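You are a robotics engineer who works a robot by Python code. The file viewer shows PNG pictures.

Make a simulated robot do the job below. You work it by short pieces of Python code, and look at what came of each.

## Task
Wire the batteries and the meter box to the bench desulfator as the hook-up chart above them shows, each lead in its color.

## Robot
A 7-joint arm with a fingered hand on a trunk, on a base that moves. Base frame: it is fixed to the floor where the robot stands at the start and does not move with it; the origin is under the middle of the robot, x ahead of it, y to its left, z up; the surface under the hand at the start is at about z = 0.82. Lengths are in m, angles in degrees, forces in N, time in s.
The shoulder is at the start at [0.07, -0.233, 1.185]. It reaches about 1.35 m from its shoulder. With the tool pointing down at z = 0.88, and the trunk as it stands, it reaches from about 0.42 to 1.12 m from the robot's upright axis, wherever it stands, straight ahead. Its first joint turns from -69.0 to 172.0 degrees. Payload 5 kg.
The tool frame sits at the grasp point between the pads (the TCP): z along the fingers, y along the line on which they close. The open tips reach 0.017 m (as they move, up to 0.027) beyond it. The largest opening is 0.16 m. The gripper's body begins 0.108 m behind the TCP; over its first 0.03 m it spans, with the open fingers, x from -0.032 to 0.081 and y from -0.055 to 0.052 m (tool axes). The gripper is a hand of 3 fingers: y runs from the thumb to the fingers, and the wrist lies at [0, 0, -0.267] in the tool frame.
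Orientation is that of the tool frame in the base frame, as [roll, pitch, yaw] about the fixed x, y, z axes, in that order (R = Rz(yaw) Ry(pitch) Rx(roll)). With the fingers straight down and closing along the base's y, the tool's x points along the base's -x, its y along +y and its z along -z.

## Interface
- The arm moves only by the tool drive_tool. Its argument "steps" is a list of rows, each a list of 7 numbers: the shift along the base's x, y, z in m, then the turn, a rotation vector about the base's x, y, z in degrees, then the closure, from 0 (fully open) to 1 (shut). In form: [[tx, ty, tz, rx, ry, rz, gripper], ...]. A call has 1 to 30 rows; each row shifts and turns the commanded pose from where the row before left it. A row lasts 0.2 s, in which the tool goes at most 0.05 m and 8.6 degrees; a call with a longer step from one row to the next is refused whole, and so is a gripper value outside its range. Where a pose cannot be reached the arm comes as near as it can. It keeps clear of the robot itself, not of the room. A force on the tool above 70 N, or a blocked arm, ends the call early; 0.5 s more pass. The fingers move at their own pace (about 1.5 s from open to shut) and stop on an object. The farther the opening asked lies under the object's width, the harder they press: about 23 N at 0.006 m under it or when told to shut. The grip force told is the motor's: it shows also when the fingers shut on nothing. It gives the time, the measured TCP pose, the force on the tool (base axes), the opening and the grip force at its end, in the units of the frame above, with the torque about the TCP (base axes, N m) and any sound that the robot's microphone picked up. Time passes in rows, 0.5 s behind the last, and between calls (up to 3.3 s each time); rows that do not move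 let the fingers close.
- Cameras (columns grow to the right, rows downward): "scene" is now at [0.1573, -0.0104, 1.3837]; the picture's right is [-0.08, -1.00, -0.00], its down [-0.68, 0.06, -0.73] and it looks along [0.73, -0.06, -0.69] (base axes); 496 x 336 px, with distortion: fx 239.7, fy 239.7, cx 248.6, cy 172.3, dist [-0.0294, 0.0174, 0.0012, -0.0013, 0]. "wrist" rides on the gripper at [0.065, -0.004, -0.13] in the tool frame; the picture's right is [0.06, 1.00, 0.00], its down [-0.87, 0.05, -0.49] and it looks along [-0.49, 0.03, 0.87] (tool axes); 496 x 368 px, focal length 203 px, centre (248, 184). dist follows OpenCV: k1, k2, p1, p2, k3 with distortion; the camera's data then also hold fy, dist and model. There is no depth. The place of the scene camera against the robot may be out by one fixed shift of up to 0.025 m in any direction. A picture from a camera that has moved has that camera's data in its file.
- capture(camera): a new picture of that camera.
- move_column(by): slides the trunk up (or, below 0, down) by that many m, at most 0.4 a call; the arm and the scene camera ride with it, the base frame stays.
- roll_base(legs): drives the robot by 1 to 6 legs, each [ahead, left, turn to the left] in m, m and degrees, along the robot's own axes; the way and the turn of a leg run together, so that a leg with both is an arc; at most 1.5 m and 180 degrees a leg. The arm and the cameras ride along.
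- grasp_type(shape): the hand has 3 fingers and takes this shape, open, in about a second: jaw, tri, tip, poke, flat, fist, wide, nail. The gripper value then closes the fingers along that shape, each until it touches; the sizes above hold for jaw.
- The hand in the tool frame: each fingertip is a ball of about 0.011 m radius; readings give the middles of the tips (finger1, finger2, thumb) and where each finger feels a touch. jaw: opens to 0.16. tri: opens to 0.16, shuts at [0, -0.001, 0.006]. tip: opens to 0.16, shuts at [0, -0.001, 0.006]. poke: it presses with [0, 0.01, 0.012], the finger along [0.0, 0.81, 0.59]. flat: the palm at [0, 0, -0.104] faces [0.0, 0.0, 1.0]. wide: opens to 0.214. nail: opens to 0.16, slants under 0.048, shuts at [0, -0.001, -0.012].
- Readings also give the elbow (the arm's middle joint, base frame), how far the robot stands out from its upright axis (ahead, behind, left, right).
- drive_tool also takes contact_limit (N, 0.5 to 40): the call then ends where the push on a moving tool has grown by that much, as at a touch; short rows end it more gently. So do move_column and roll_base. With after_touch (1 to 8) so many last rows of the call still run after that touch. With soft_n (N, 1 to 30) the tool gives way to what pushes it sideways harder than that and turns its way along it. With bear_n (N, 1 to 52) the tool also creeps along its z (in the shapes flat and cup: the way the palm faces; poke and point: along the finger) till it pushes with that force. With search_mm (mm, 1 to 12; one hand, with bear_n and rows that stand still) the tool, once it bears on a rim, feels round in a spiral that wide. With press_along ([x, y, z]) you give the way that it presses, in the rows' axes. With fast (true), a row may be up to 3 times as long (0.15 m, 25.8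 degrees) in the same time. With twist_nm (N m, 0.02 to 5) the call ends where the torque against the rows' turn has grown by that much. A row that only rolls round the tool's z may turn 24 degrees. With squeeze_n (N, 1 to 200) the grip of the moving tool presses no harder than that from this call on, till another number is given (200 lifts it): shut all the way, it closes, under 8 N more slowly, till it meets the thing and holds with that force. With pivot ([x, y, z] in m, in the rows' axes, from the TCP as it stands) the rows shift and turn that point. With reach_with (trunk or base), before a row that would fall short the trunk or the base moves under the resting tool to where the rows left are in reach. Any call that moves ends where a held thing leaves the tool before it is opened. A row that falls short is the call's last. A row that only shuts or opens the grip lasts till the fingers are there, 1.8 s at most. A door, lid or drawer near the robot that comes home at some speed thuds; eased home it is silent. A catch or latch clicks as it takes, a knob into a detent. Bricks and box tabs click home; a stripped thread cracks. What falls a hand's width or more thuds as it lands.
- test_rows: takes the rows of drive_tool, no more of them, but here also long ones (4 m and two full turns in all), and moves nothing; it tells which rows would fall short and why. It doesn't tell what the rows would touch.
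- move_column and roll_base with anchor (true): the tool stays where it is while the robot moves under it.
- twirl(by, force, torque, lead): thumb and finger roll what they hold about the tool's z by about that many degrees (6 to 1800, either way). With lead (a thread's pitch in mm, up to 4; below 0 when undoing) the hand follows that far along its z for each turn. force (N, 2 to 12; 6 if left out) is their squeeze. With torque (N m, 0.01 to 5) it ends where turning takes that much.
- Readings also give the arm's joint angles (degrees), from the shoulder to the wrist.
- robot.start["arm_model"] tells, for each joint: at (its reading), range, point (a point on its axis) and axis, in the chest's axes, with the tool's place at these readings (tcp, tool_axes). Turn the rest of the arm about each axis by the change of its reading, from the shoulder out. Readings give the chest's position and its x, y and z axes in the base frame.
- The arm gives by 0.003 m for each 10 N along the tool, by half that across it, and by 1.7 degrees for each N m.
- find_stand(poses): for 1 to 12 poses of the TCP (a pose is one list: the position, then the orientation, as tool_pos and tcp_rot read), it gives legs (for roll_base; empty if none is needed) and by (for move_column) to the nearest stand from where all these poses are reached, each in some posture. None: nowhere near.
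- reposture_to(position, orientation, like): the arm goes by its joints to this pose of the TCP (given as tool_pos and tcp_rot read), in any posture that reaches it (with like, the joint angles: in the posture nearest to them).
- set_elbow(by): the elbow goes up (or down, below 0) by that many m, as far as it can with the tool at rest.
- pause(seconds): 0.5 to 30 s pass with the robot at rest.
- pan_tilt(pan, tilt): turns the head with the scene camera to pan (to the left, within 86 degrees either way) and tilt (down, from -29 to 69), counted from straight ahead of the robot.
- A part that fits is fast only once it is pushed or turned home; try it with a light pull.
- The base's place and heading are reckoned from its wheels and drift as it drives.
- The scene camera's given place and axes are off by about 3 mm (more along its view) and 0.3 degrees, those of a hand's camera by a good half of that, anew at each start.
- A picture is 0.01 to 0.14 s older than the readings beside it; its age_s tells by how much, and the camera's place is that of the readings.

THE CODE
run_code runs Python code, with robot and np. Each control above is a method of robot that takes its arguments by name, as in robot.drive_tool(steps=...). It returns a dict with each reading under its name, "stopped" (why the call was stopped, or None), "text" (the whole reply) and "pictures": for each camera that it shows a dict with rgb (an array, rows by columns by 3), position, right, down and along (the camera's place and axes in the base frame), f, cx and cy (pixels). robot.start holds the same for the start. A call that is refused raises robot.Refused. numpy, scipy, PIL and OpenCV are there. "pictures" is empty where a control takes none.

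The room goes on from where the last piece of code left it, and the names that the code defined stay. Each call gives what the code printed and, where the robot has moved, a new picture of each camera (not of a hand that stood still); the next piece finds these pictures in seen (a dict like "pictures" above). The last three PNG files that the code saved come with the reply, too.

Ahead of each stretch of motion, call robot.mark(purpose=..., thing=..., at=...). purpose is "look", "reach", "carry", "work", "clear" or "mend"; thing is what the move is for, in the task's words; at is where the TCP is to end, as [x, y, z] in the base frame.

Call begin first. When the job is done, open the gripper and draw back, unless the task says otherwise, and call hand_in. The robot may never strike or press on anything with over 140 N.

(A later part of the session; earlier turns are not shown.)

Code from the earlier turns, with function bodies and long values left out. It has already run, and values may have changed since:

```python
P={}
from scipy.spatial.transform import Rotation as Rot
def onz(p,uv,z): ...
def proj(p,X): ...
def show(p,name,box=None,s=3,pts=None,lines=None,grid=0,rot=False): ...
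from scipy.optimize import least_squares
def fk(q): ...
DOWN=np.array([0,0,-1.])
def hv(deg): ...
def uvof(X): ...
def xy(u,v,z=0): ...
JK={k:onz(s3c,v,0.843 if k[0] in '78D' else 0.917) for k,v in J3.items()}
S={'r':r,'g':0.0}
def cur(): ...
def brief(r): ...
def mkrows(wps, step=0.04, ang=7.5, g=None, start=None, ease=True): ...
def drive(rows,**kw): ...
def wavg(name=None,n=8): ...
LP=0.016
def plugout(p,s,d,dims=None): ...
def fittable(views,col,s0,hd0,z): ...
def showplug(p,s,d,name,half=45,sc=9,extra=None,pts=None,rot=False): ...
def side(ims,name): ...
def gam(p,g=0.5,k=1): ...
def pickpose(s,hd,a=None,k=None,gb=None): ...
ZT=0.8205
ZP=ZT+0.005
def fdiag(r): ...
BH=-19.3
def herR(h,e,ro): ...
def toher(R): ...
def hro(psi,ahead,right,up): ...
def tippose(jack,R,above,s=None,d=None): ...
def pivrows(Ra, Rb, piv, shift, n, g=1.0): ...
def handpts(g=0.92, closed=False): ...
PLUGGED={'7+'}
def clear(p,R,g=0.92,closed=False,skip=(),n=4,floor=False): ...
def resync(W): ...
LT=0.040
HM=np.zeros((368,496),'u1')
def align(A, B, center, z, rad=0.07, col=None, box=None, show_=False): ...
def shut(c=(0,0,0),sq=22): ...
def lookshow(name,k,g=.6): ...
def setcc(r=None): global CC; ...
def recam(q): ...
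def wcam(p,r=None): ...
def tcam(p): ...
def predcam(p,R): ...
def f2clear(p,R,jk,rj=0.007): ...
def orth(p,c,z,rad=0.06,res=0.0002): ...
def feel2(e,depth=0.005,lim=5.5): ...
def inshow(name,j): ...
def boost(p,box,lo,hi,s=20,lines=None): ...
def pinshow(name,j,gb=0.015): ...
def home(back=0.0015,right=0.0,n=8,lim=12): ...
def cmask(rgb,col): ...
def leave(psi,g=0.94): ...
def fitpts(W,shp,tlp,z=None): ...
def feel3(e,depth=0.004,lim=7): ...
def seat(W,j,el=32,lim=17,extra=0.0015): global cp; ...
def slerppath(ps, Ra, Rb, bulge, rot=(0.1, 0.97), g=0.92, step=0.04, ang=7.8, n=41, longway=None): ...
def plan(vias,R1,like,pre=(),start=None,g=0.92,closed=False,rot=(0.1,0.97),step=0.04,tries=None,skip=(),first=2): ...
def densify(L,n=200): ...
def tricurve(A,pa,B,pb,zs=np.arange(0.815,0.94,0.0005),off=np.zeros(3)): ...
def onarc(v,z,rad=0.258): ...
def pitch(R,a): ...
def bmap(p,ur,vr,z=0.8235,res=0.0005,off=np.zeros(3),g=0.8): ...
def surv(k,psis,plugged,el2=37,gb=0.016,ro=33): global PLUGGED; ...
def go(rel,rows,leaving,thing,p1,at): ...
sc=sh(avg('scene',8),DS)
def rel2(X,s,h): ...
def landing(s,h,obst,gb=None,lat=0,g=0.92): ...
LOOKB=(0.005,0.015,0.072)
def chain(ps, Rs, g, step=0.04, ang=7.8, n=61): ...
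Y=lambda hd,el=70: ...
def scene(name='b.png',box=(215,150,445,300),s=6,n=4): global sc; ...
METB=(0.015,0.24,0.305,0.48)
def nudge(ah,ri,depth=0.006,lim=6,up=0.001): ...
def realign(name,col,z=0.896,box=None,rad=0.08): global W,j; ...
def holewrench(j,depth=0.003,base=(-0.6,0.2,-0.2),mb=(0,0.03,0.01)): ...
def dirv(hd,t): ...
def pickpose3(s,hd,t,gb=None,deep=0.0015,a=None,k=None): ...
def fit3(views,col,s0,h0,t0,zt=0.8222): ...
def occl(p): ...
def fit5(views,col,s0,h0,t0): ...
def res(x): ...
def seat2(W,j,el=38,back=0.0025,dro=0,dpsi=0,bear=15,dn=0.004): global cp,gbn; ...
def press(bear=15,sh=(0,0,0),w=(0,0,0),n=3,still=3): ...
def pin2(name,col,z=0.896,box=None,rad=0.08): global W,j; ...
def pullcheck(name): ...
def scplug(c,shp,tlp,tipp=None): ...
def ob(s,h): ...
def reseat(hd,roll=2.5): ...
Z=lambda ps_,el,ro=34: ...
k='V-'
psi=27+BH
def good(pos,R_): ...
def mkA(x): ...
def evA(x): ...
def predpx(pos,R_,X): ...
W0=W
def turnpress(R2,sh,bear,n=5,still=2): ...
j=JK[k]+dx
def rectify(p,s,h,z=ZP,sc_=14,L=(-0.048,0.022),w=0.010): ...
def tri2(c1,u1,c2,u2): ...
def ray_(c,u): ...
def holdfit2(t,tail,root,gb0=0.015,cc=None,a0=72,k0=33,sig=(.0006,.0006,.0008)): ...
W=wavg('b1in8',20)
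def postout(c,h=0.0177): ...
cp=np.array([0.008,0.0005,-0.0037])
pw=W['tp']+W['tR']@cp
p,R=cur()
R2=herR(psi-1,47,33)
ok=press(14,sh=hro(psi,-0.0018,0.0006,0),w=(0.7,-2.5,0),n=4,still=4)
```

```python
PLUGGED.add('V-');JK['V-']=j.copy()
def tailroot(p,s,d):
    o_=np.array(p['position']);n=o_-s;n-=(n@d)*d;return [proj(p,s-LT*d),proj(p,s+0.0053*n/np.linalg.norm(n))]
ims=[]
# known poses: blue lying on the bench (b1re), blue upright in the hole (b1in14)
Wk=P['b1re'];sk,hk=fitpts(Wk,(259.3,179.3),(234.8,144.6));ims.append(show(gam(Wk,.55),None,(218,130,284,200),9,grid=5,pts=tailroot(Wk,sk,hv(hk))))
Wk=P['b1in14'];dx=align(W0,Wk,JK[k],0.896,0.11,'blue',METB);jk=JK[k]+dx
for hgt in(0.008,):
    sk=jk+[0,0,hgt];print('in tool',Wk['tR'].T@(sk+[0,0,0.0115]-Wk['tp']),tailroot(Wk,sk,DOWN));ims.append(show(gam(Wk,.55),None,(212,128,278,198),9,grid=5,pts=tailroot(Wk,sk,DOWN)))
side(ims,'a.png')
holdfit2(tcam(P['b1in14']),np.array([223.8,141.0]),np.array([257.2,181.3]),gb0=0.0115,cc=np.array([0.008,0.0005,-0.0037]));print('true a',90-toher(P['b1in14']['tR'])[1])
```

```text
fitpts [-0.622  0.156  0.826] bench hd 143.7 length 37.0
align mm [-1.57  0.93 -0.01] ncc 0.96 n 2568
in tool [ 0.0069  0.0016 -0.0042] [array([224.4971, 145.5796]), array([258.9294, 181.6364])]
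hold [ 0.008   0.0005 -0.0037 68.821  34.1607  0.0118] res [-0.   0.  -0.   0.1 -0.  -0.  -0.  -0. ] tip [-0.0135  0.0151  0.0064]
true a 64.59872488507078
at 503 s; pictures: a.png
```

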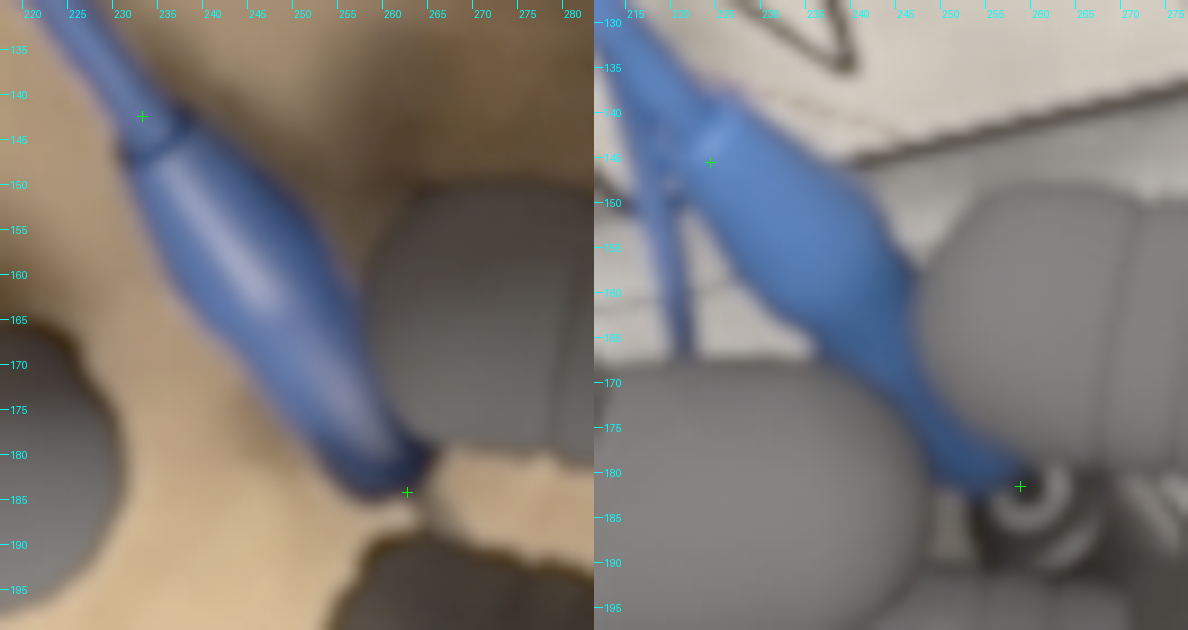

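```python
SCREW=onz(P['g2hov'],(268.8,117.2),ZT)
def sccam(px=(276.1,219.1)):
    c=dict(sc);c['position']=np.array(sc['position'])+SCREW-onz(sc,px,ZT);return c
c2=sccam();sc_b2=c2
tip0=onz(c2,(282,240.7),0.8225);edge=onz(c2,(241,200.3),0.898);print(uvof(tip0),uvof(edge))
for z in (0.8255,0.832,0.84,0.848):
    t_=onz(c2,(272.8,231.2),z);d=tip0-t_;d2=t_-edge
    print(z,np.round(uvof(t_),3),'len %.1f tilt %.0f hd %.0f'%(np.linalg.norm(d)*1e3,np.degrees(np.arcsin(-d[2]/np.linalg.norm(d))),np.degrees(np.arctan2(d[1],d[0]))-BH),'cord tilt %.0f hd %.0f'%(np.degrees(np.arcsin(-d2[2]/np.linalg.norm(d2))),np.degrees(np.arctan2(d2[1],d2[0]))-BH))
h0=-128+BH;t0=15;s0=tip0-LP*dirv(h0,t0)
pp,Rp=pickpose3(s0,h0,t0);print(clear(pp,Rp,floor=True))
p,R=cur();p1=p+hro(toher(R)[0],-0.016,0,0.024);rel=[[0,0,0,0,0,0,0.955]]+mkrows([(p1,R,0.955)],step=0.012,ease=False)
ph=pp+[0,0,0.06]
rows=plan([xy(0.11,0.37,0.99),xy(0.02,0.23,0.96),ph],Rp,[75,48,-110,108,-50,-22,-130],pre=rel,start=(p1,R))
```

```text
[-0.0319  0.1825  0.8225] [0.1453 0.3004 0.898 ]
0.8255 [0.006 0.218 0.826] len 52.4 tilt 3 hd -133 cord tilt 24 hd -121
0.832 [0.006 0.214 0.832] len 50.6 tilt 11 hd -130 cord tilt 22 hd -122
0.84 [0.007 0.209 0.84 ] len 50.0 tilt 20 hd -125 cord tilt 19 hd -123
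0.848 [0.007 0.204 0.848] len 51.2 tilt 30 hd -119 cord tilt 17 hd -125
[('tops', (0.0029, 'thn')), ('boxes', (0.0398, 'cam')), ('D+', (0.0461, 'thp')), ('FUO', (0.0719, 'cam'))]
bulge [0 0 0] rows 11 q [  88.   40. -120.  111.  -65.   -9. -108.] err 0.000 margin 17 clear 61
15 every row is in reach
fingertips at the last pose, as now bent (base frame): [[0.857, 0.209, 0.893], [0.828, 0.221, 0.899], [0.844, 0.231, 0.896]]
at 503 s; pictures: scene, wrist
```

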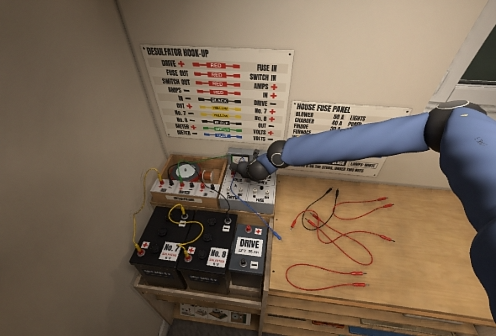

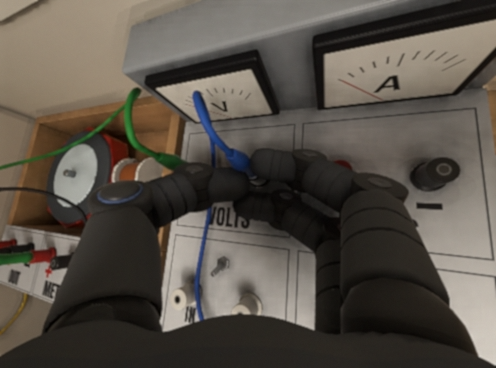

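```python
r=go(rel,rows,"blue plug in VOLTS−","blue lead's free plug",p1,ph)
W=wavg('b2hov',12)
Sx=scene('c.png',(215,140,325,260),8,12)
side([show(gam(W,.7),None,(205,60,305,180),6,grid=10,lines=list(plugout(W,s0,dirv(h0,t0)))),show(gam(sc,.7),None,(262,212,297,250),18,grid=5)],'a.png')
```

```text
pos [1.12, 0.2959, 0.9438] rot [-150.9, -36.1, -35.8] F [-0.3, -0.6, 0.3] M [0.0, -0.01, 0.0] open 0.0066 gf 0.1 q [76.3, 43.0, -106.5, 104.1, -27.3, -47.0, -116.7] STOP: None
    fingertips: [[0.0149, 0.0135, -0.0115], [-0.0154, 0.0143, -0.0108], [-0.0006, -0.0162, -0.0134]]
    joints allow a turn about the tool's z of: [360.0, -80.0]
pos [0.8425, 0.223, 0.8838] rot [177.2, 4.1, -3.2] F [-0.4, 0.4, -0.1] M [0.01, -0.05, 0.01] open 0.012 gf 0.0 q [82.7, 42.5, -112.0, 111.3, -70.6, -12.0, -109.0] STOP: None
    fingertips: [[0.015, 0.0173, -0.0114], [-0.0145, 0.0175, -0.0106], [-0.0001, -0.0181, -0.013]]
    joints allow a turn about the tool's z of: [280.0, -60.0]
noise 0.7164459422047498
at 509 s; pictures: scene, wrist, c.png, a.png
```

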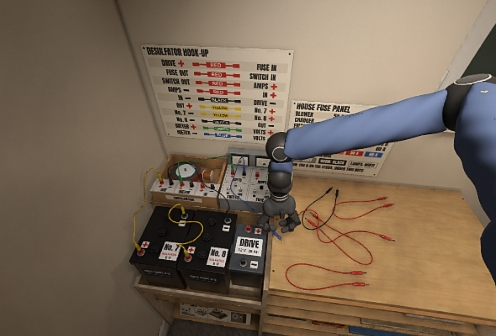

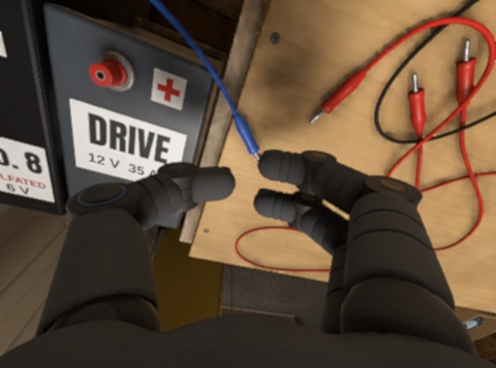

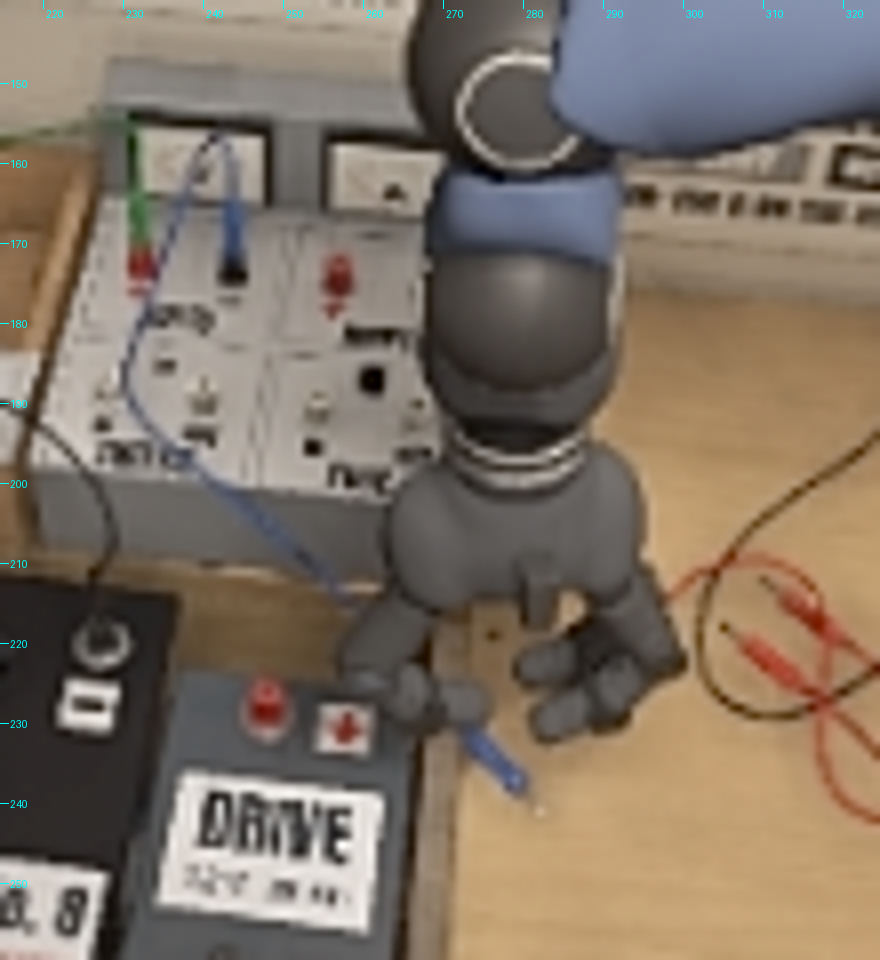

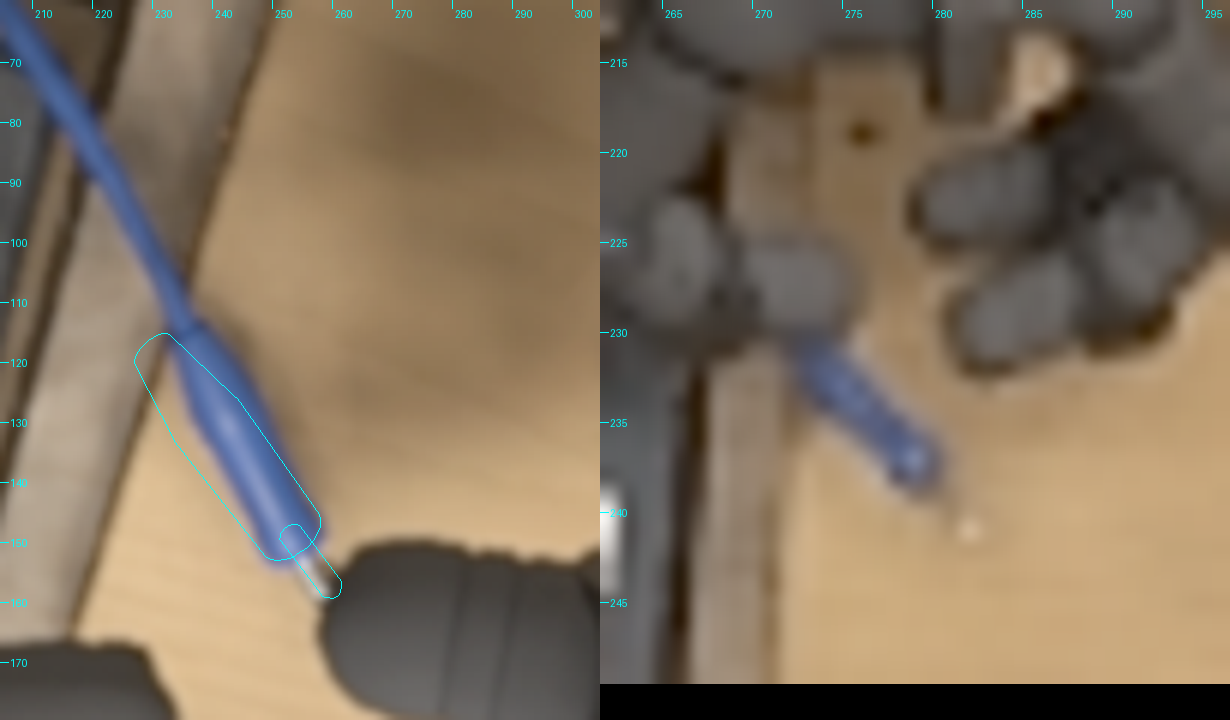

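```python
show(gam(W,.7),'a.png',(260,25,290,52),14,grid=5)
SW=onz(W,(275.2,38.3),ZT);print(uvof(SW),uvof(SCREW))
c2=dict(sc);c2['position']=np.array(sc['position'])+SW-onz(sc,(276.1,218.9),ZT)
T_,e1=tri2(W,(235.7,115),c2,(272.3,231));S_,e2=tri2(W,(252.8,149.8),c2,(279.2,237.5));print(uvof(T_),e1,uvof(S_),e2)
def res(x):
    d=dirv(x[3],x[4]);s=x[:3];tp=s+LP*d;t=s-LT*d;low=min(tp[2]-0.002,s[2]-0.0053)
    return np.r_[(proj(W,t)-(235.5,114.6))/.8,(proj(W,s)-(252.8,149.8))/.8,(proj(c2,t)-(272.3,231))/.6,(proj(c2,s)-(279.2,237.5))/.5,(proj(c2,tp)-(282,240.8))/.7,(low-ZT)/.0007]
f=least_squares(res,[*s0,h0,8],x_scale=[.001,.001,.001,1,1]);print(uvof(f.x[:3]),f.x[3]-BH,f.x[4],np.round(f.fun,1))
```

```text
[-0.0049  0.2804  0.8205] [-0.0043  0.2813  0.8205]
[0.0069 0.2169 0.826 ] 0.9462400274192277 [-0.0204  0.1907  0.8266] 0.6071994309558735
[-0.0208  0.1899  0.8257] -135.22055194739087 5.077722967172381 [-0.5 -0.5  0.6  0.7  0.3 -1.2 -0.1  0.7 -0.1  0.2 -0.2]
at 509 s; pictures: a.png
```

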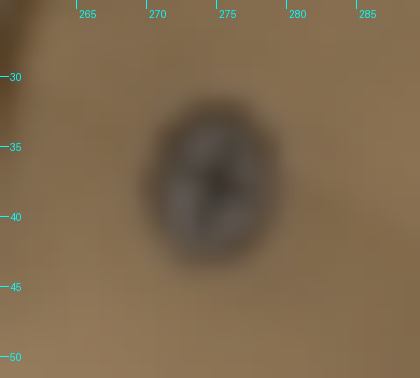

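```python
for px in[(236,105),(217,165),(248,65)]:print('edge',np.round(uvof(onz(W,px,ZT)),4))
s,h,e=fittable([W],'blue',f.x[:3],f.x[3],ZP+0.0005);print(uvof(s),h-BH)
pp,Rp=pickpose(s,h,a=71,gb=0.0175);pts,rad,nm=handpts(0.92);Wp=pp+pts@Rp.T
for n_ in('thn','thd','f1n','f1d'):
    idx=[i for i in range(len(nm)) if nm[i]==n_];i=min(idx,key=lambda i:Wp[i,2]-rad[i]);print(n_,np.round(uvof(Wp[i]),4),'bottom %.4f'%(Wp[i,2]-rad[i]))
print(clear(pp,Rp));showplug(gam(W,.7),s,hv(h),'a.png',40,8)
```

```text
edge [0.0083 0.2239 0.8205]
edge [0.0084 0.1598 0.8205]
edge [0.0087 0.2566 0.8205]
[-0.0215  0.1898  0.826 ] -134.6167024269444
thn [0.0006 0.1908 0.8258] bottom 0.8198
thd [0.0073 0.1917 0.8324] bottom 0.8202
f1n [-0.0223  0.21    0.8268] bottom 0.8218
f1d [-0.0255  0.2125  0.8344] bottom 0.8237
[('boxes', (0.0118, 'cam')), ('D+', (0.0278, 'thp')), ('FUO', (0.04, 'cam')), ('FUI', (0.0667, 'cam'))]
at 509 s; pictures: a.png
```

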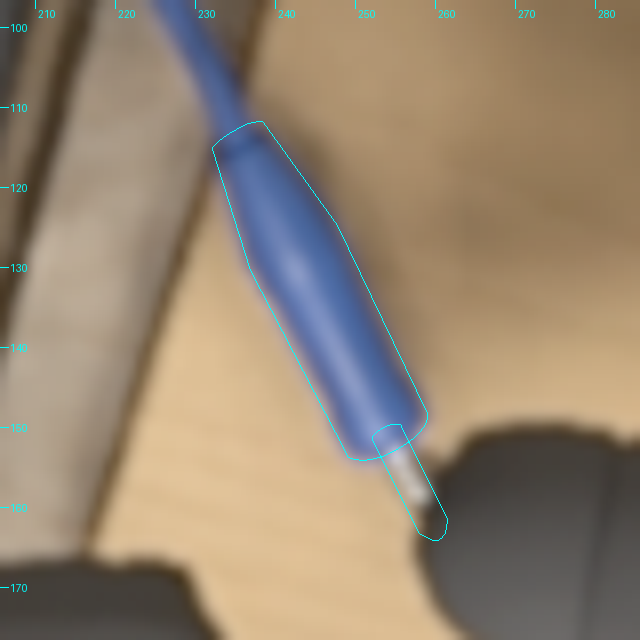

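```python
def godown(s,hd,W,gb=0.0185,a=72):
    pp,Rp=pickpose(s,hd,a=a,gb=gb)
    rows=mkrows([(pp+[0,0,0.009],Rp,0.92)],step=0.01,start=resync(W))+[[0,0,-0.003,0,0,0,0.92]]*5
    r=drive(rows,contact_limit=3);fdiag(r);print('off target',np.array(r['tool_pos'])-pp);return r
def centre(col,s,h,z=None,gb=0.0185,a=72):
    W=wavg();W['occ']=np.zeros((368,496));W['occ'][(W['rgb'].astype(int).max(2)-W['rgb'].astype(int).min(2)<14)&(HM>0)]=1
    s2,h2,e=fittable([W],col,s,h,z or ZP);pp,Rp=pickpose(s2,h2,a=a,gb=gb);c=pp-W['tp']
    print('plug moved',np.round((s2-s)*1e3,1),'%.1f'%(h2-h),'e %.3f'%e,'correction along %.1f left %.1f z %.1f'%(c@hv(h)*1e3,c@hv(h+90)*1e3,c[2]*1e3));return W,s2,h2,c
s[2]=ZP
robot.mark(purpose="reach", thing="blue lead's free plug", at=list(map(float,pickpose(s,h)[0])))
r=godown(s,h,W)
W,s2,h2,c=centre('blue',s,h)
showplug(gam(W,.7),s2,hv(h2),'a.png',45,8)
```

```text
pos [0.8411, 0.2205, 0.8224] rot [169.3, 14.3, -11.2] F [0.0, 1.2, 2.6] M [0.02, -0.04, -0.02] open 0.0127 gf 0.1 q [80.7, 33.7, -117.2, 97.8, -73.0, -1.2, -105.7] STOP: stopped in row 12: the force on the tool changed by as much as was asked; the commanded pose now lies on the row's line, as far along as the tool got
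    fingertips: [[0.015, 0.0173, -0.0114], [-0.0152, 0.0171, -0.0115], [0.0003, -0.0183, -0.013]]
    touch: [-, -, [0.0069, -0.0187, -0.0023]]
    joints allow a turn about the tool's z of: [280.0, -70.0]
    stopped in row 12: the force on the tool changed by as much as was asked; the commanded pose now lies on the row's line, as far along as the tool got
    f1 z 0.8327 
    f2 z 0.8402 
    th z 0.8314 ('touch rel', array([ 0.0034, -0.0023, -0.0119]), 'z 0.8195')
off target [-0.0015  0.0016 -0.0005]
plug moved [1.  0.2 0. ] 1.3 e 0.107 correction along -1.8 left 0.5 z -0.4
at 512 s; pictures: scene, wrist, a.png
```

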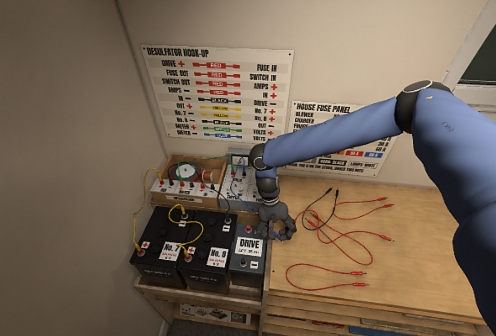

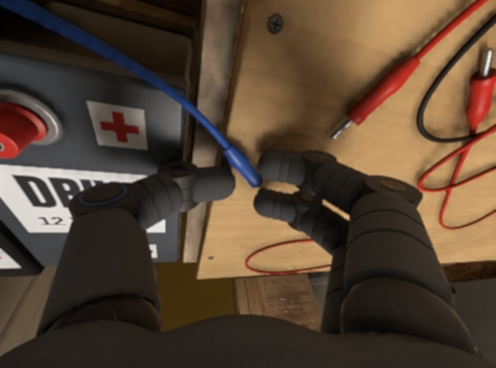

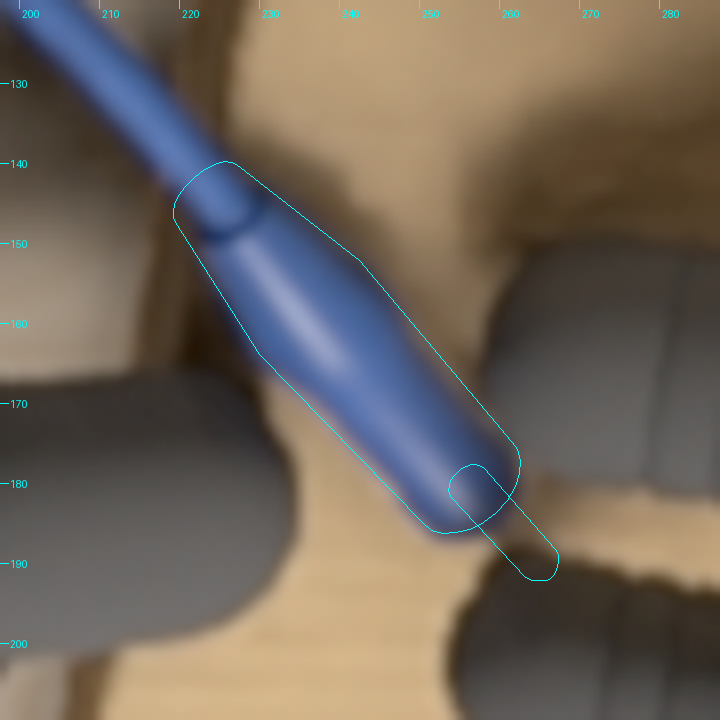

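```python
P['b2down']=W
ck=W['tR'].T@(s2+0.001*hv(h2)-0.017*hv(h2)-W['tp']);print(ck,np.degrees(np.arccos((W['tR'].T@hv(h2))[2])))
holdfit2(tcam(W),np.array([225.7,146.3]),np.array([260,185.3]),gb0=0.017,cc=ck)
r=shut(-0.0008*hv(h2)*2)
W=wavg('b2shut',12);side([show(gam(W,.6),None,(218,130,284,206),10,grid=5)],'a.png')
```

```text
[ 0.0092 -0.0008 -0.0049] 72.2048580904887
hold [ 0.0091 -0.0009 -0.005  71.181  36.1681  0.018 ] res [-0.2 -0.2 -0.1  0.3  0.  -0.1  0.1 -0.1] tip [-0.0169  0.0181  0.006 ]
pos [0.8425, 0.2201, 0.8225] rot [169.0, 14.1, -11.3] F [-0.5, -1.2, 6.7] M [-0.05, -0.15, -0.06] open 0.0005 gf 21.6 q [80.6, 33.5, -117.3, 97.4, -73.0, -1.3, -105.8] STOP: None
    mean force: [-1.23, -0.47, 5.69]
    fingertips: [[0.0148, 0.0125, -0.0139], [-0.0147, 0.0036, -0.0147], [-0.0001, -0.0092, -0.0148]]
    touch: [[0.0139, 0.0061, -0.0084], -, [0.005, -0.0012, -0.01]]
    joints allow a turn about the tool's z of: [280.0, -70.0]
    f1 z 0.8344 ('touch rel', array([-0.0014,  0.0056, -0.0062]), 'z 0.8282')
    f2 z 0.8407 
    th z 0.8349 ('touch rel', array([ 0.0024, -0.0094, -0.0043]), 'z 0.8306')
GAP 0.0217
at 514 s; pictures: scene, wrist, a.png
```

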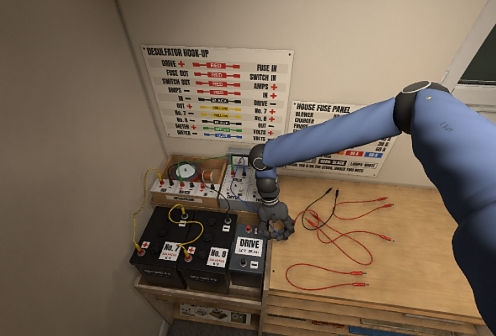

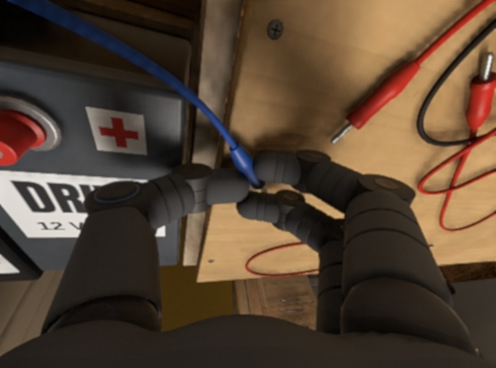

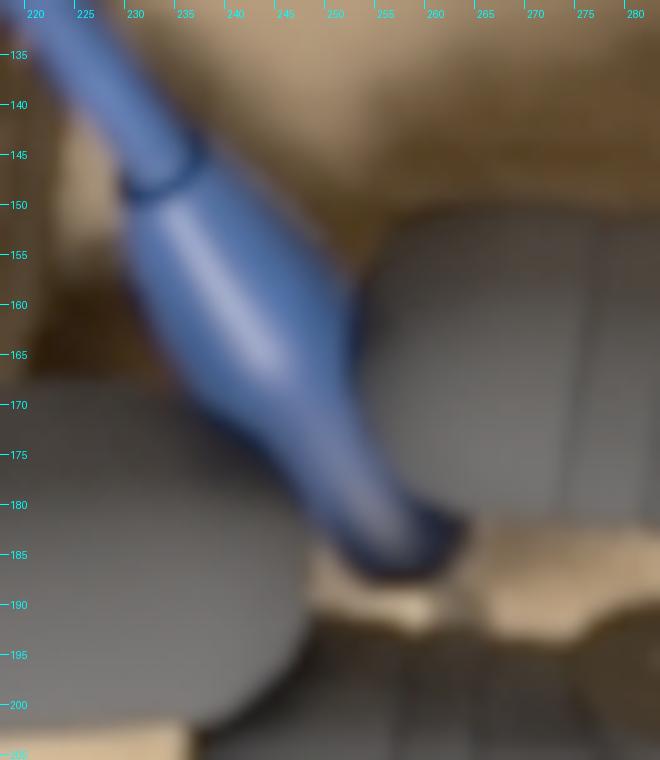

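```python
def f1edge(W):
    a=W['rgb'].astype(float)[163:168].mean(0);sat=a.max(1)-a.min(1);x=np.arange(240,262);m=sat[240:262]/np.maximum(a[240:262].mean(1),1);th=0.5*(m[:5].mean()+m[-4:].mean());i=np.where(m>th)[0].max();return x[i]+(m[i]-th)/(m[i]-m[i+1])
for nm_ in('g1look','g2shut','b1shut','b1shut2','b1shut4','b1up','b1look','b2shut'):print(nm_,round(f1edge(P[nm_]),1))
p,R=cur();n_=np.cross([0,0,1],hv(h2));R2=Rot.from_rotvec(np.radians(4)*n_).as_matrix()@R
r=drive(pivrows(R,R2,np.array([0.011,0.006,-0.002]),[0,0,0],2)+[[0,0,0,0,0,0,1.0]]*2,squeeze_n=2);fdiag(r)
W=wavg('b2shut2',8);print(f1edge(W))
r=drive([[0,0,0,0,0,0,1.0]]*2,squeeze_n=7);fdiag(r)
W=wavg('b2shut3',8);print(f1edge(W));side([show(gam(P['b2shut2'],.6),None,(218,130,284,206),9,grid=5),show(gam(W,.6),None,(218,130,284,206),9,grid=5)],'a.png')
```

```text
g1look 248.4
g2shut 250.9
b1shut 254.1
b1shut2 252.5
b1shut4 251.7
b1up 251.1
b1look 248.0
b2shut 254.0
pos [0.8433, 0.2203, 0.8217] rot [171.2, 11.4, -10.8] F [1.7, -1.1, 5.5] M [-0.03, -0.06, 0.01] open 0.0002 gf 2.6 q [80.6, 35.4, -117.0, 100.1, -70.7, -4.6, -105.2] STOP: None
    mean force: [0.84, -0.69, 4.91]
    fingertips: [[0.0155, 0.0133, -0.0117], [-0.0151, 0.0069, -0.0133], [-0.0003, -0.0108, -0.0141]]
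    touch: [[0.0141, 0.0055, -0.0042], [-0.008, 0.0092, -0.0069], [0.0059, -0.0041, -0.0094]]
    joints allow a turn about the tool's z of: [280.0, -70.0]
    f1 z 0.8320 ('touch rel', array([-0.0018,  0.007 , -0.0082]), 'z 0.8238')
    f2 z 0.8386 ('touch rel', array([ 0.0051, -0.0043, -0.0073]), 'z 0.8313')
    th z 0.8338 ('touch rel', array([ 0.0039, -0.0082, -0.0048]), 'z 0.8290')
252.68161959161634
pos [0.8432, 0.2202, 0.8216] rot [171.2, 11.5, -10.8] F [1.4, -1.6, 3.9] M [-0.01, -0.04, -0.02] open 0.0012 gf 7.2 q [80.6, 35.4, -117.0, 100.1, -70.7, -4.6, -105.2] STOP: None
    mean force: [0.71, -0.86, 4.67]
    fingertips: [[0.0155, 0.0133, -0.0117], [-0.0153, 0.0077, -0.0134], [-0.0003, -0.0108, -0.0141]]
    touch: [[0.0139, 0.0063, -0.005], [-0.0071, 0.0097, -0.0076], [0.0078, -0.0039, -0.0068]]
    joints allow a turn about the tool's z of: [280.0, -70.0]
    f1 z 0.8318 ('touch rel', array([-0.0019,  0.0064, -0.0072]), 'z 0.8246')
    f2 z 0.8388 ('touch rel', array([ 0.0063, -0.0041, -0.007 ]), 'z 0.8318')
    th z 0.8337 ('touch rel', array([ 0.0051, -0.0091, -0.0076]), 'z 0.8260')
252.48368408336356
at 516 s; pictures: scene, wrist, a.png
```

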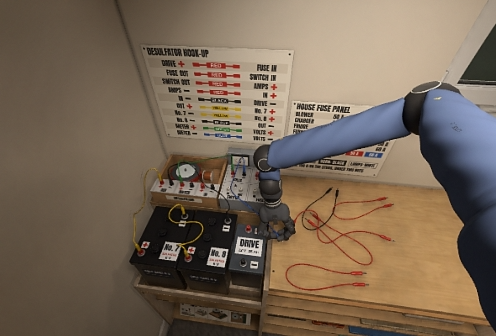

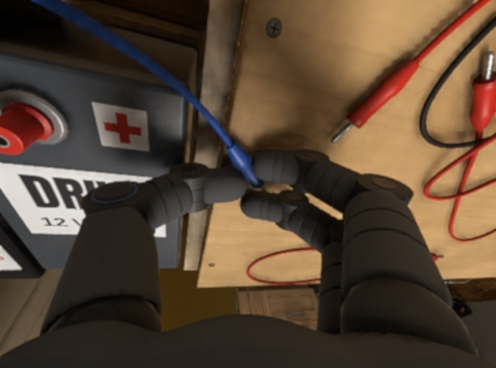

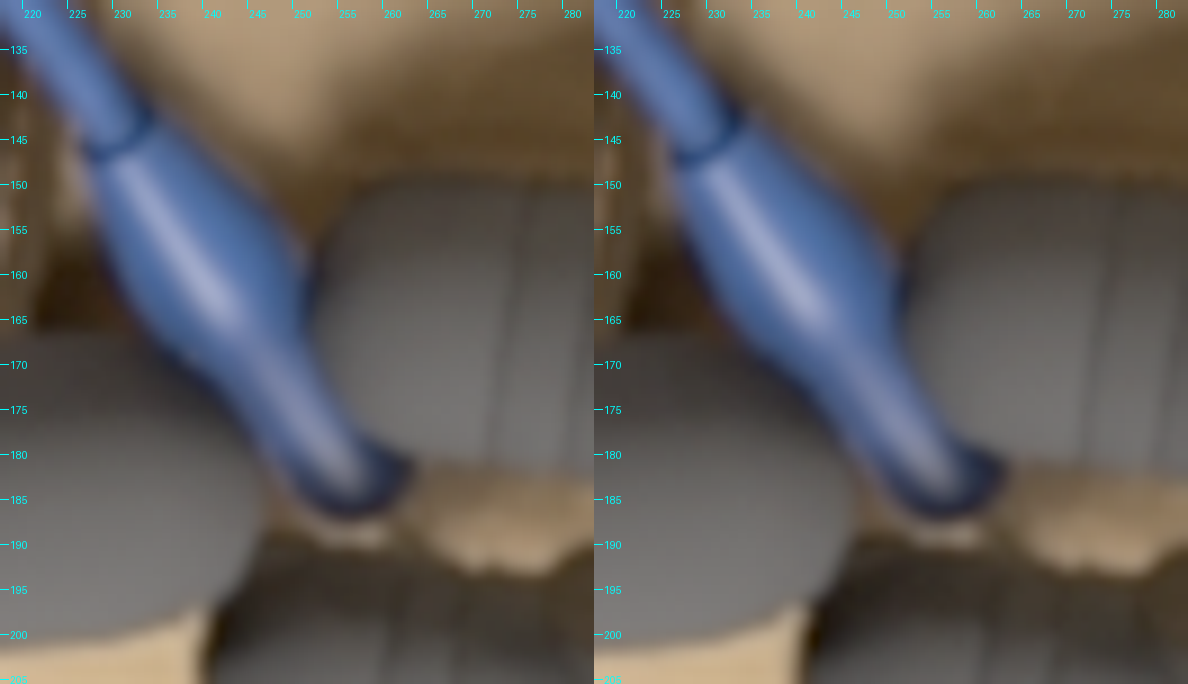

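```python
p,R=cur();th=np.array([0,-0.01,-0.013]);f1=np.array([0.015,0.013,-0.012])
R2=Rot.from_rotvec(np.radians(4.0)*hv(h2)).as_matrix()@R;sg=-np.sign(((R2-R)@(th-f1))[2])
R2=Rot.from_rotvec(np.radians(4.0*sg)*hv(h2)).as_matrix()@Rot.from_rotvec(np.radians(-6)*n_).as_matrix()@R
r=drive(pivrows(R,R2,np.array([0.017,0.009,-0.002]),[0,0,0.0003],3)+[[0,0,0,0,0,0,1.0]]*1,squeeze_n=2);fdiag(r)
W=wavg('b2shut4',8);print(f1edge(W))
r=drive([[0,0,0,0,0,0,1.0]]*3,squeeze_n=22);fdiag(r)
W=wavg('b2shut5',8);print(f1edge(W));side([show(gam(P['b2shut4'],.6),None,(218,130,284,206),9,grid=5),show(gam(W,.6),None,(218,130,284,206),9,grid=5)],'a.png')
```

```text
pos [0.8432, 0.2198, 0.822] rot [164.8, 13.5, -12.7] F [0.9, 0.6, 5.4] M [0.09, -0.05, 0.0] open 0.0014 gf 2.5 q [81.8, 30.5, -119.9, 96.7, -74.6, -1.1, -102.2] STOP: None
    fingertips: [[0.0155, 0.0133, -0.0117], [-0.0158, 0.0082, -0.0132], [-0.0003, -0.0108, -0.0141]]
    touch: [[0.012, 0.0063, -0.0064], [-0.0071, 0.0085, -0.0052], [0.0064, -0.0078, -0.0055]]
    joints allow a turn about the tool's z of: [270.0, -70.0]
    f1 z 0.8328 ('touch rel', array([-0.0037,  0.0063, -0.0059]), 'z 0.8268')
    f2 z 0.8402 ('touch rel', array([ 0.006 , -0.0038, -0.0095]), 'z 0.8307')
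    th z 0.8325 ('touch rel', array([ 0.0035, -0.0061, -0.0089]), 'z 0.8237')
252.63661006265488
pos [0.8431, 0.2198, 0.8218] rot [164.7, 13.4, -12.8] F [0.6, 1.0, 4.0] M [-0.01, -0.1, -0.01] open 0.0002 gf 21.8 q [81.8, 30.4, -119.9, 96.7, -74.6, -1.1, -102.1] STOP: None
    mean force: [0.25, 0.64, 5.29]
    fingertips: [[0.0155, 0.0133, -0.0117], [-0.015, 0.0028, -0.015], [-0.0011, -0.0099, -0.0146]]
    touch: [[0.0117, 0.0064, -0.0062], -, [0.006, -0.0028, -0.0072]]
    joints allow a turn about the tool's z of: [270.0, -70.0]
    f1 z 0.8326 ('touch rel', array([-0.0041,  0.0063, -0.0061]), 'z 0.8265')
    f2 z 0.8401 
    th z 0.8332 ('touch rel', array([ 0.0036, -0.0098, -0.0068]), 'z 0.8264')
252.94206268602665
at 518 s; pictures: scene, wrist, a.png
```

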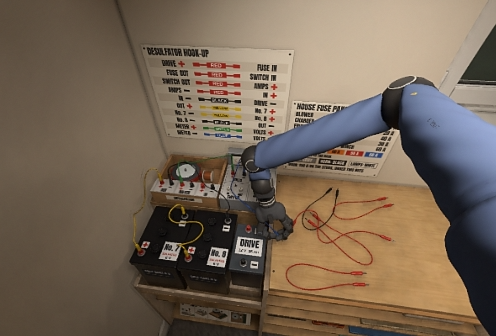

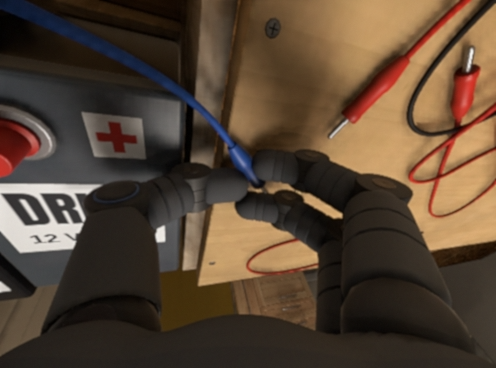

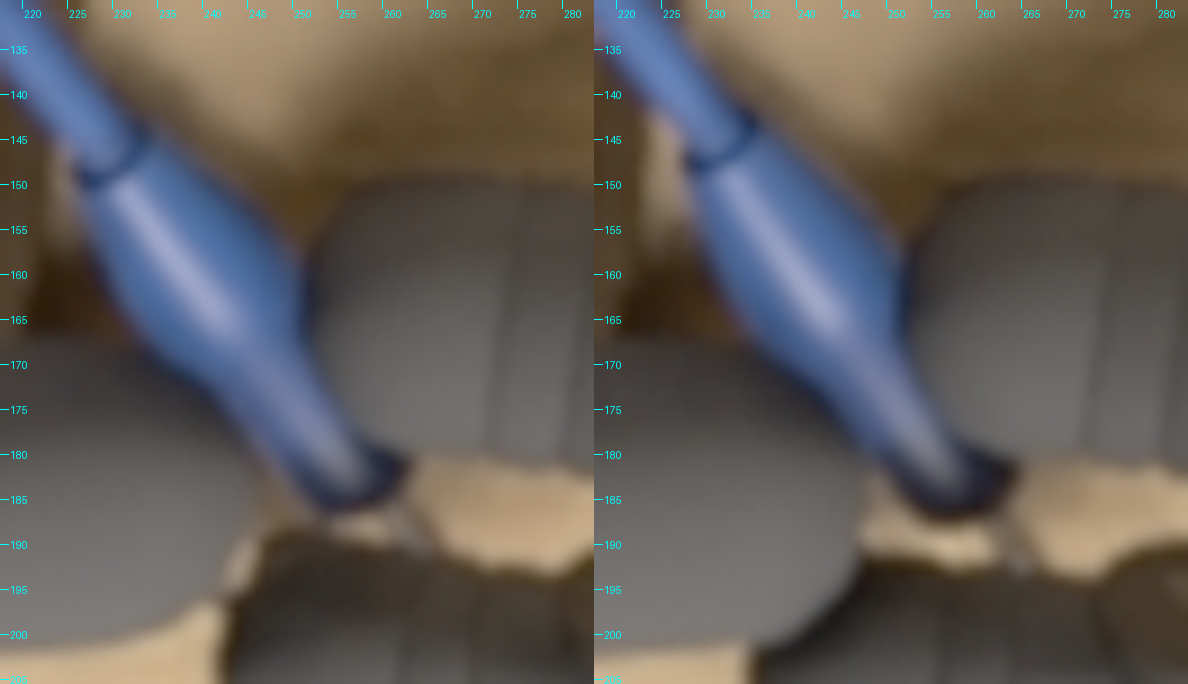

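```python
k='MET-';psi=29+BH
robot.mark(purpose="carry", thing="blue lead's plug to METER−", at=list(map(float,JK[k]+[0,0,0.03])))
r=drive([[0,0,0.006,0,0,0,1.0],[0,0,0.012,0,0,0,1.0]])
W=wavg('b2up',12);print(f1edge(W));side([show(gam(W,.6),None,(218,130,284,206),10,grid=5)],'a.png')
surv(k,[23,29,35],PLUGGED,el2=42)
```

```text
pos [0.843, 0.2188, 0.8365] rot [164.7, 13.5, -12.8] F [0.0, -0.3, -0.9] M [0.03, -0.01, 0.0] open 0.0002 gf 10.2 q [83.7, 30.3, -121.3, 97.8, -74.0, 0.2, -101.4] STOP: None
    fingertips: [[0.0155, 0.0133, -0.0117], [-0.0148, 0.0056, -0.0137], [-0.0011, -0.0099, -0.0146]]
    touch: [[0.0107, 0.0051, -0.0075], -, [0.0057, -0.0036, -0.0071]]
    joints allow a turn about the tool's z of: [270.0, -70.0]
252.72393236064502
MET- 23 | entry boxes:3(f2p) IN+:10(f1m) MET+plug:12(thm) | home MET+plug:4(thm) IN+:5(f1m) boxes:6(f2m) | open boxes:0(f2m) MET+plug:2(thm)
MET- 29 | entry boxes:3(f2p) IN+:10(f1m) MET+plug:16(thm) | home IN+:4(f1m) boxes:6(f2m) MET+plug:8(thm) | open boxes:0(f2m) IN+:2(f1m)
MET- 35 | entry boxes:3(f2p) IN+:8(f2m) IN-:15(f1p) | home IN+:4(f1m) boxes:6(f2m) MET+plug:12(thm) | open boxes:0(f2m) IN+:2(f1m)
at 519 s; pictures: scene, wrist, a.png
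```

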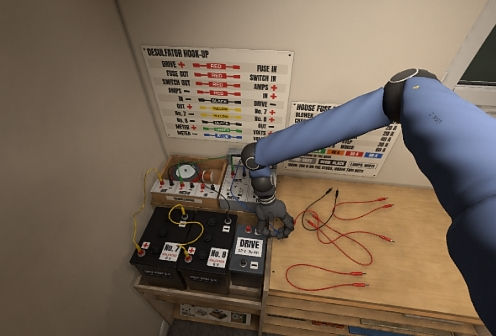

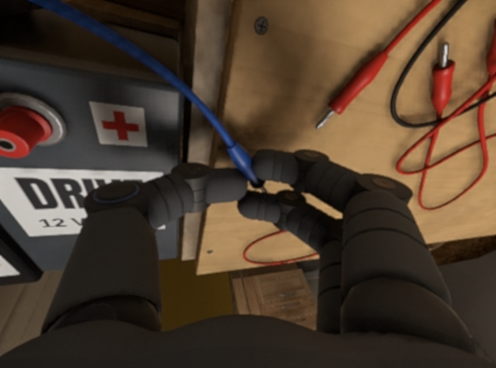

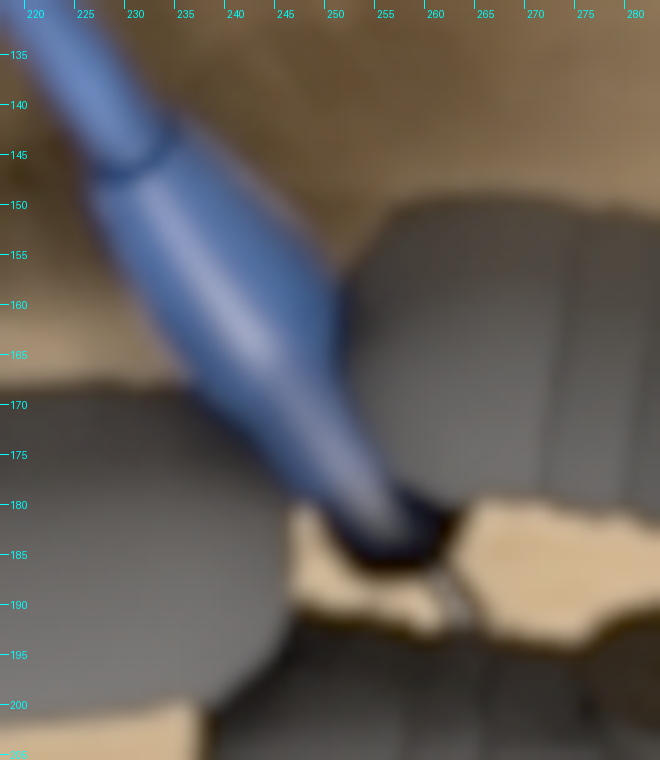

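```python
r=robot.pause(seconds=2);S['r']=r;brief(r)
W=wavg('b2up2',12);print(f1edge(W));side([show(gam(P['b2up'],.6),None,(218,130,284,206),9,grid=5),show(gam(W,.6),None,(218,130,284,206),9,grid=5)],'a.png')
```

```text
pos [0.843, 0.219, 0.8366] rot [164.7, 13.5, -12.8] F [-0.1, 1.0, -1.0] M [0.0, 0.01, 0.01] open 0.0002 gf 10.2 q [83.7, 30.3, -121.3, 97.8, -74.0, 0.2, -101.4] STOP: None
    mean force: [-0.18, -0.07, -0.28]
    fingertips: [[0.0145, 0.0117, -0.012], [-0.0148, 0.0056, -0.0137], [-0.0011, -0.0099, -0.0146]]
    touch: [[0.0114, 0.0058, -0.0078], -, [0.0057, -0.003, -0.006]]
252.2482066654187
at 521 s; pictures: scene, wrist, a.png
```

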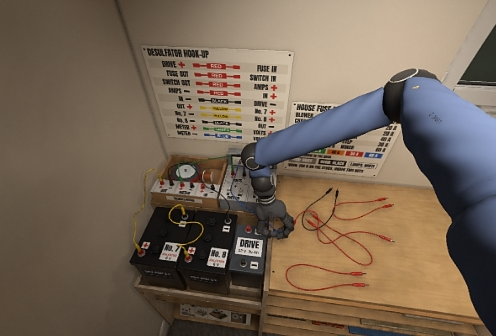

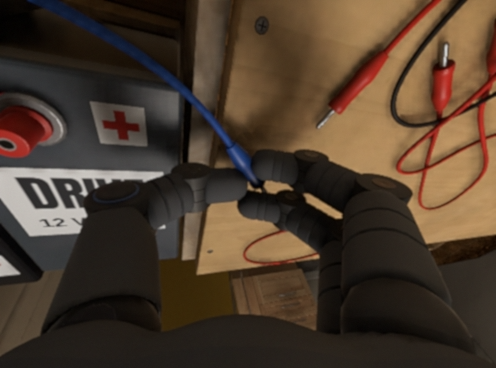

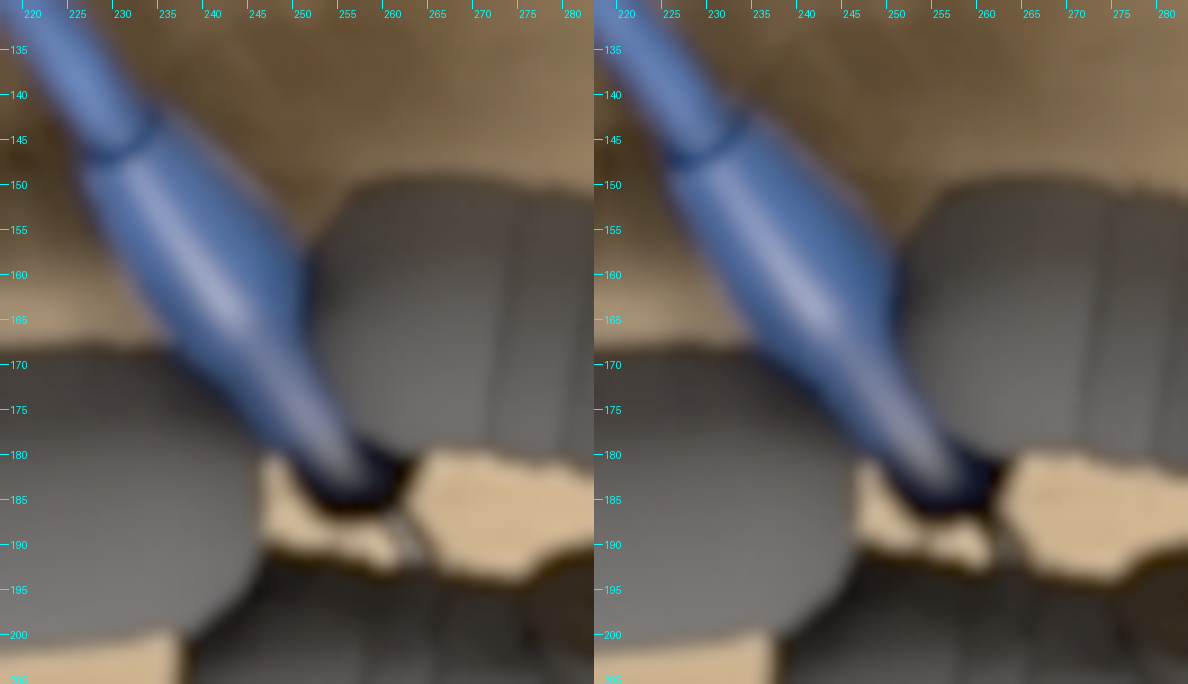

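```python
setcc();HS,HD=holdfit2(tcam(W),np.array([229.8,144.0]),np.array([260.5,185.6]),gb0=0.016)
a_=np.degrees(np.arccos(HD[2]));kk=np.degrees(np.arctan2(HD[1],-HD[0]));Ri=herR(psi,20,34)
pj=tippose(JK[k],Ri,0.006);pl=pj+hro(psi,*LOOKB);p,R=cur()
rows=plan([p+[0,0,0.05],xy(0.04,0.21,1.0),xy(0.17,0.27,1.14),xy(0.33,0.39,1.11),pl],Ri,[71,9,-122,84,25,-70,-142],g=1.0,closed=True,rot=(0.08,0.8),step=0.038)
r=drive(rows)
W=lookshow('b2look',k);print(f1edge(W))
Sx=scene('b.png',(130,120,290,250),7,12)
```

```text
hold [ 0.0087  0.0017 -0.0063 70.1041 32.0371  0.0154] res [ 0.8  1.   0.4 -0.1 -0.2  0.1 -0.3  0.2] tip [-0.0163  0.0173  0.0043]
bulge [0 0 0] rows 21 q [  80.   22. -124.  102.   23.  -68. -140.] err 0.000 margin 13 clear 62
21 every row is in reach
fingertips at the last pose, as now bent (base frame): [[1.123, 0.498, 1.025], [1.11, 0.519, 1.005], [1.116, 0.524, 1.025]]
pos [1.1314, 0.5179, 1.0173] rot [-123.4, -51.5, -53.2] F [-0.7, -0.3, 0.0] M [-0.01, -0.04, 0.0] open 0.0002 gf 15.1 q [80.0, 22.5, -124.0, 102.3, 23.4, -68.9, -141.5] STOP: None
    fingertips: [[0.0145, 0.0117, -0.012], [-0.0153, 0.0029, -0.0146], [0.0005, -0.0092, -0.0145]]
    touch: [[0.0106, 0.0058, -0.0075], -, [0.0055, -0.0036, -0.0058]]
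    joints allow a turn about the tool's z of: [290.0, -100.0]
jack predicted [283.4965 242.5977]
249.49444747522287
noise 0.7160614902100665
at 526 s; pictures: scene, wrist, a.png, b.png
```

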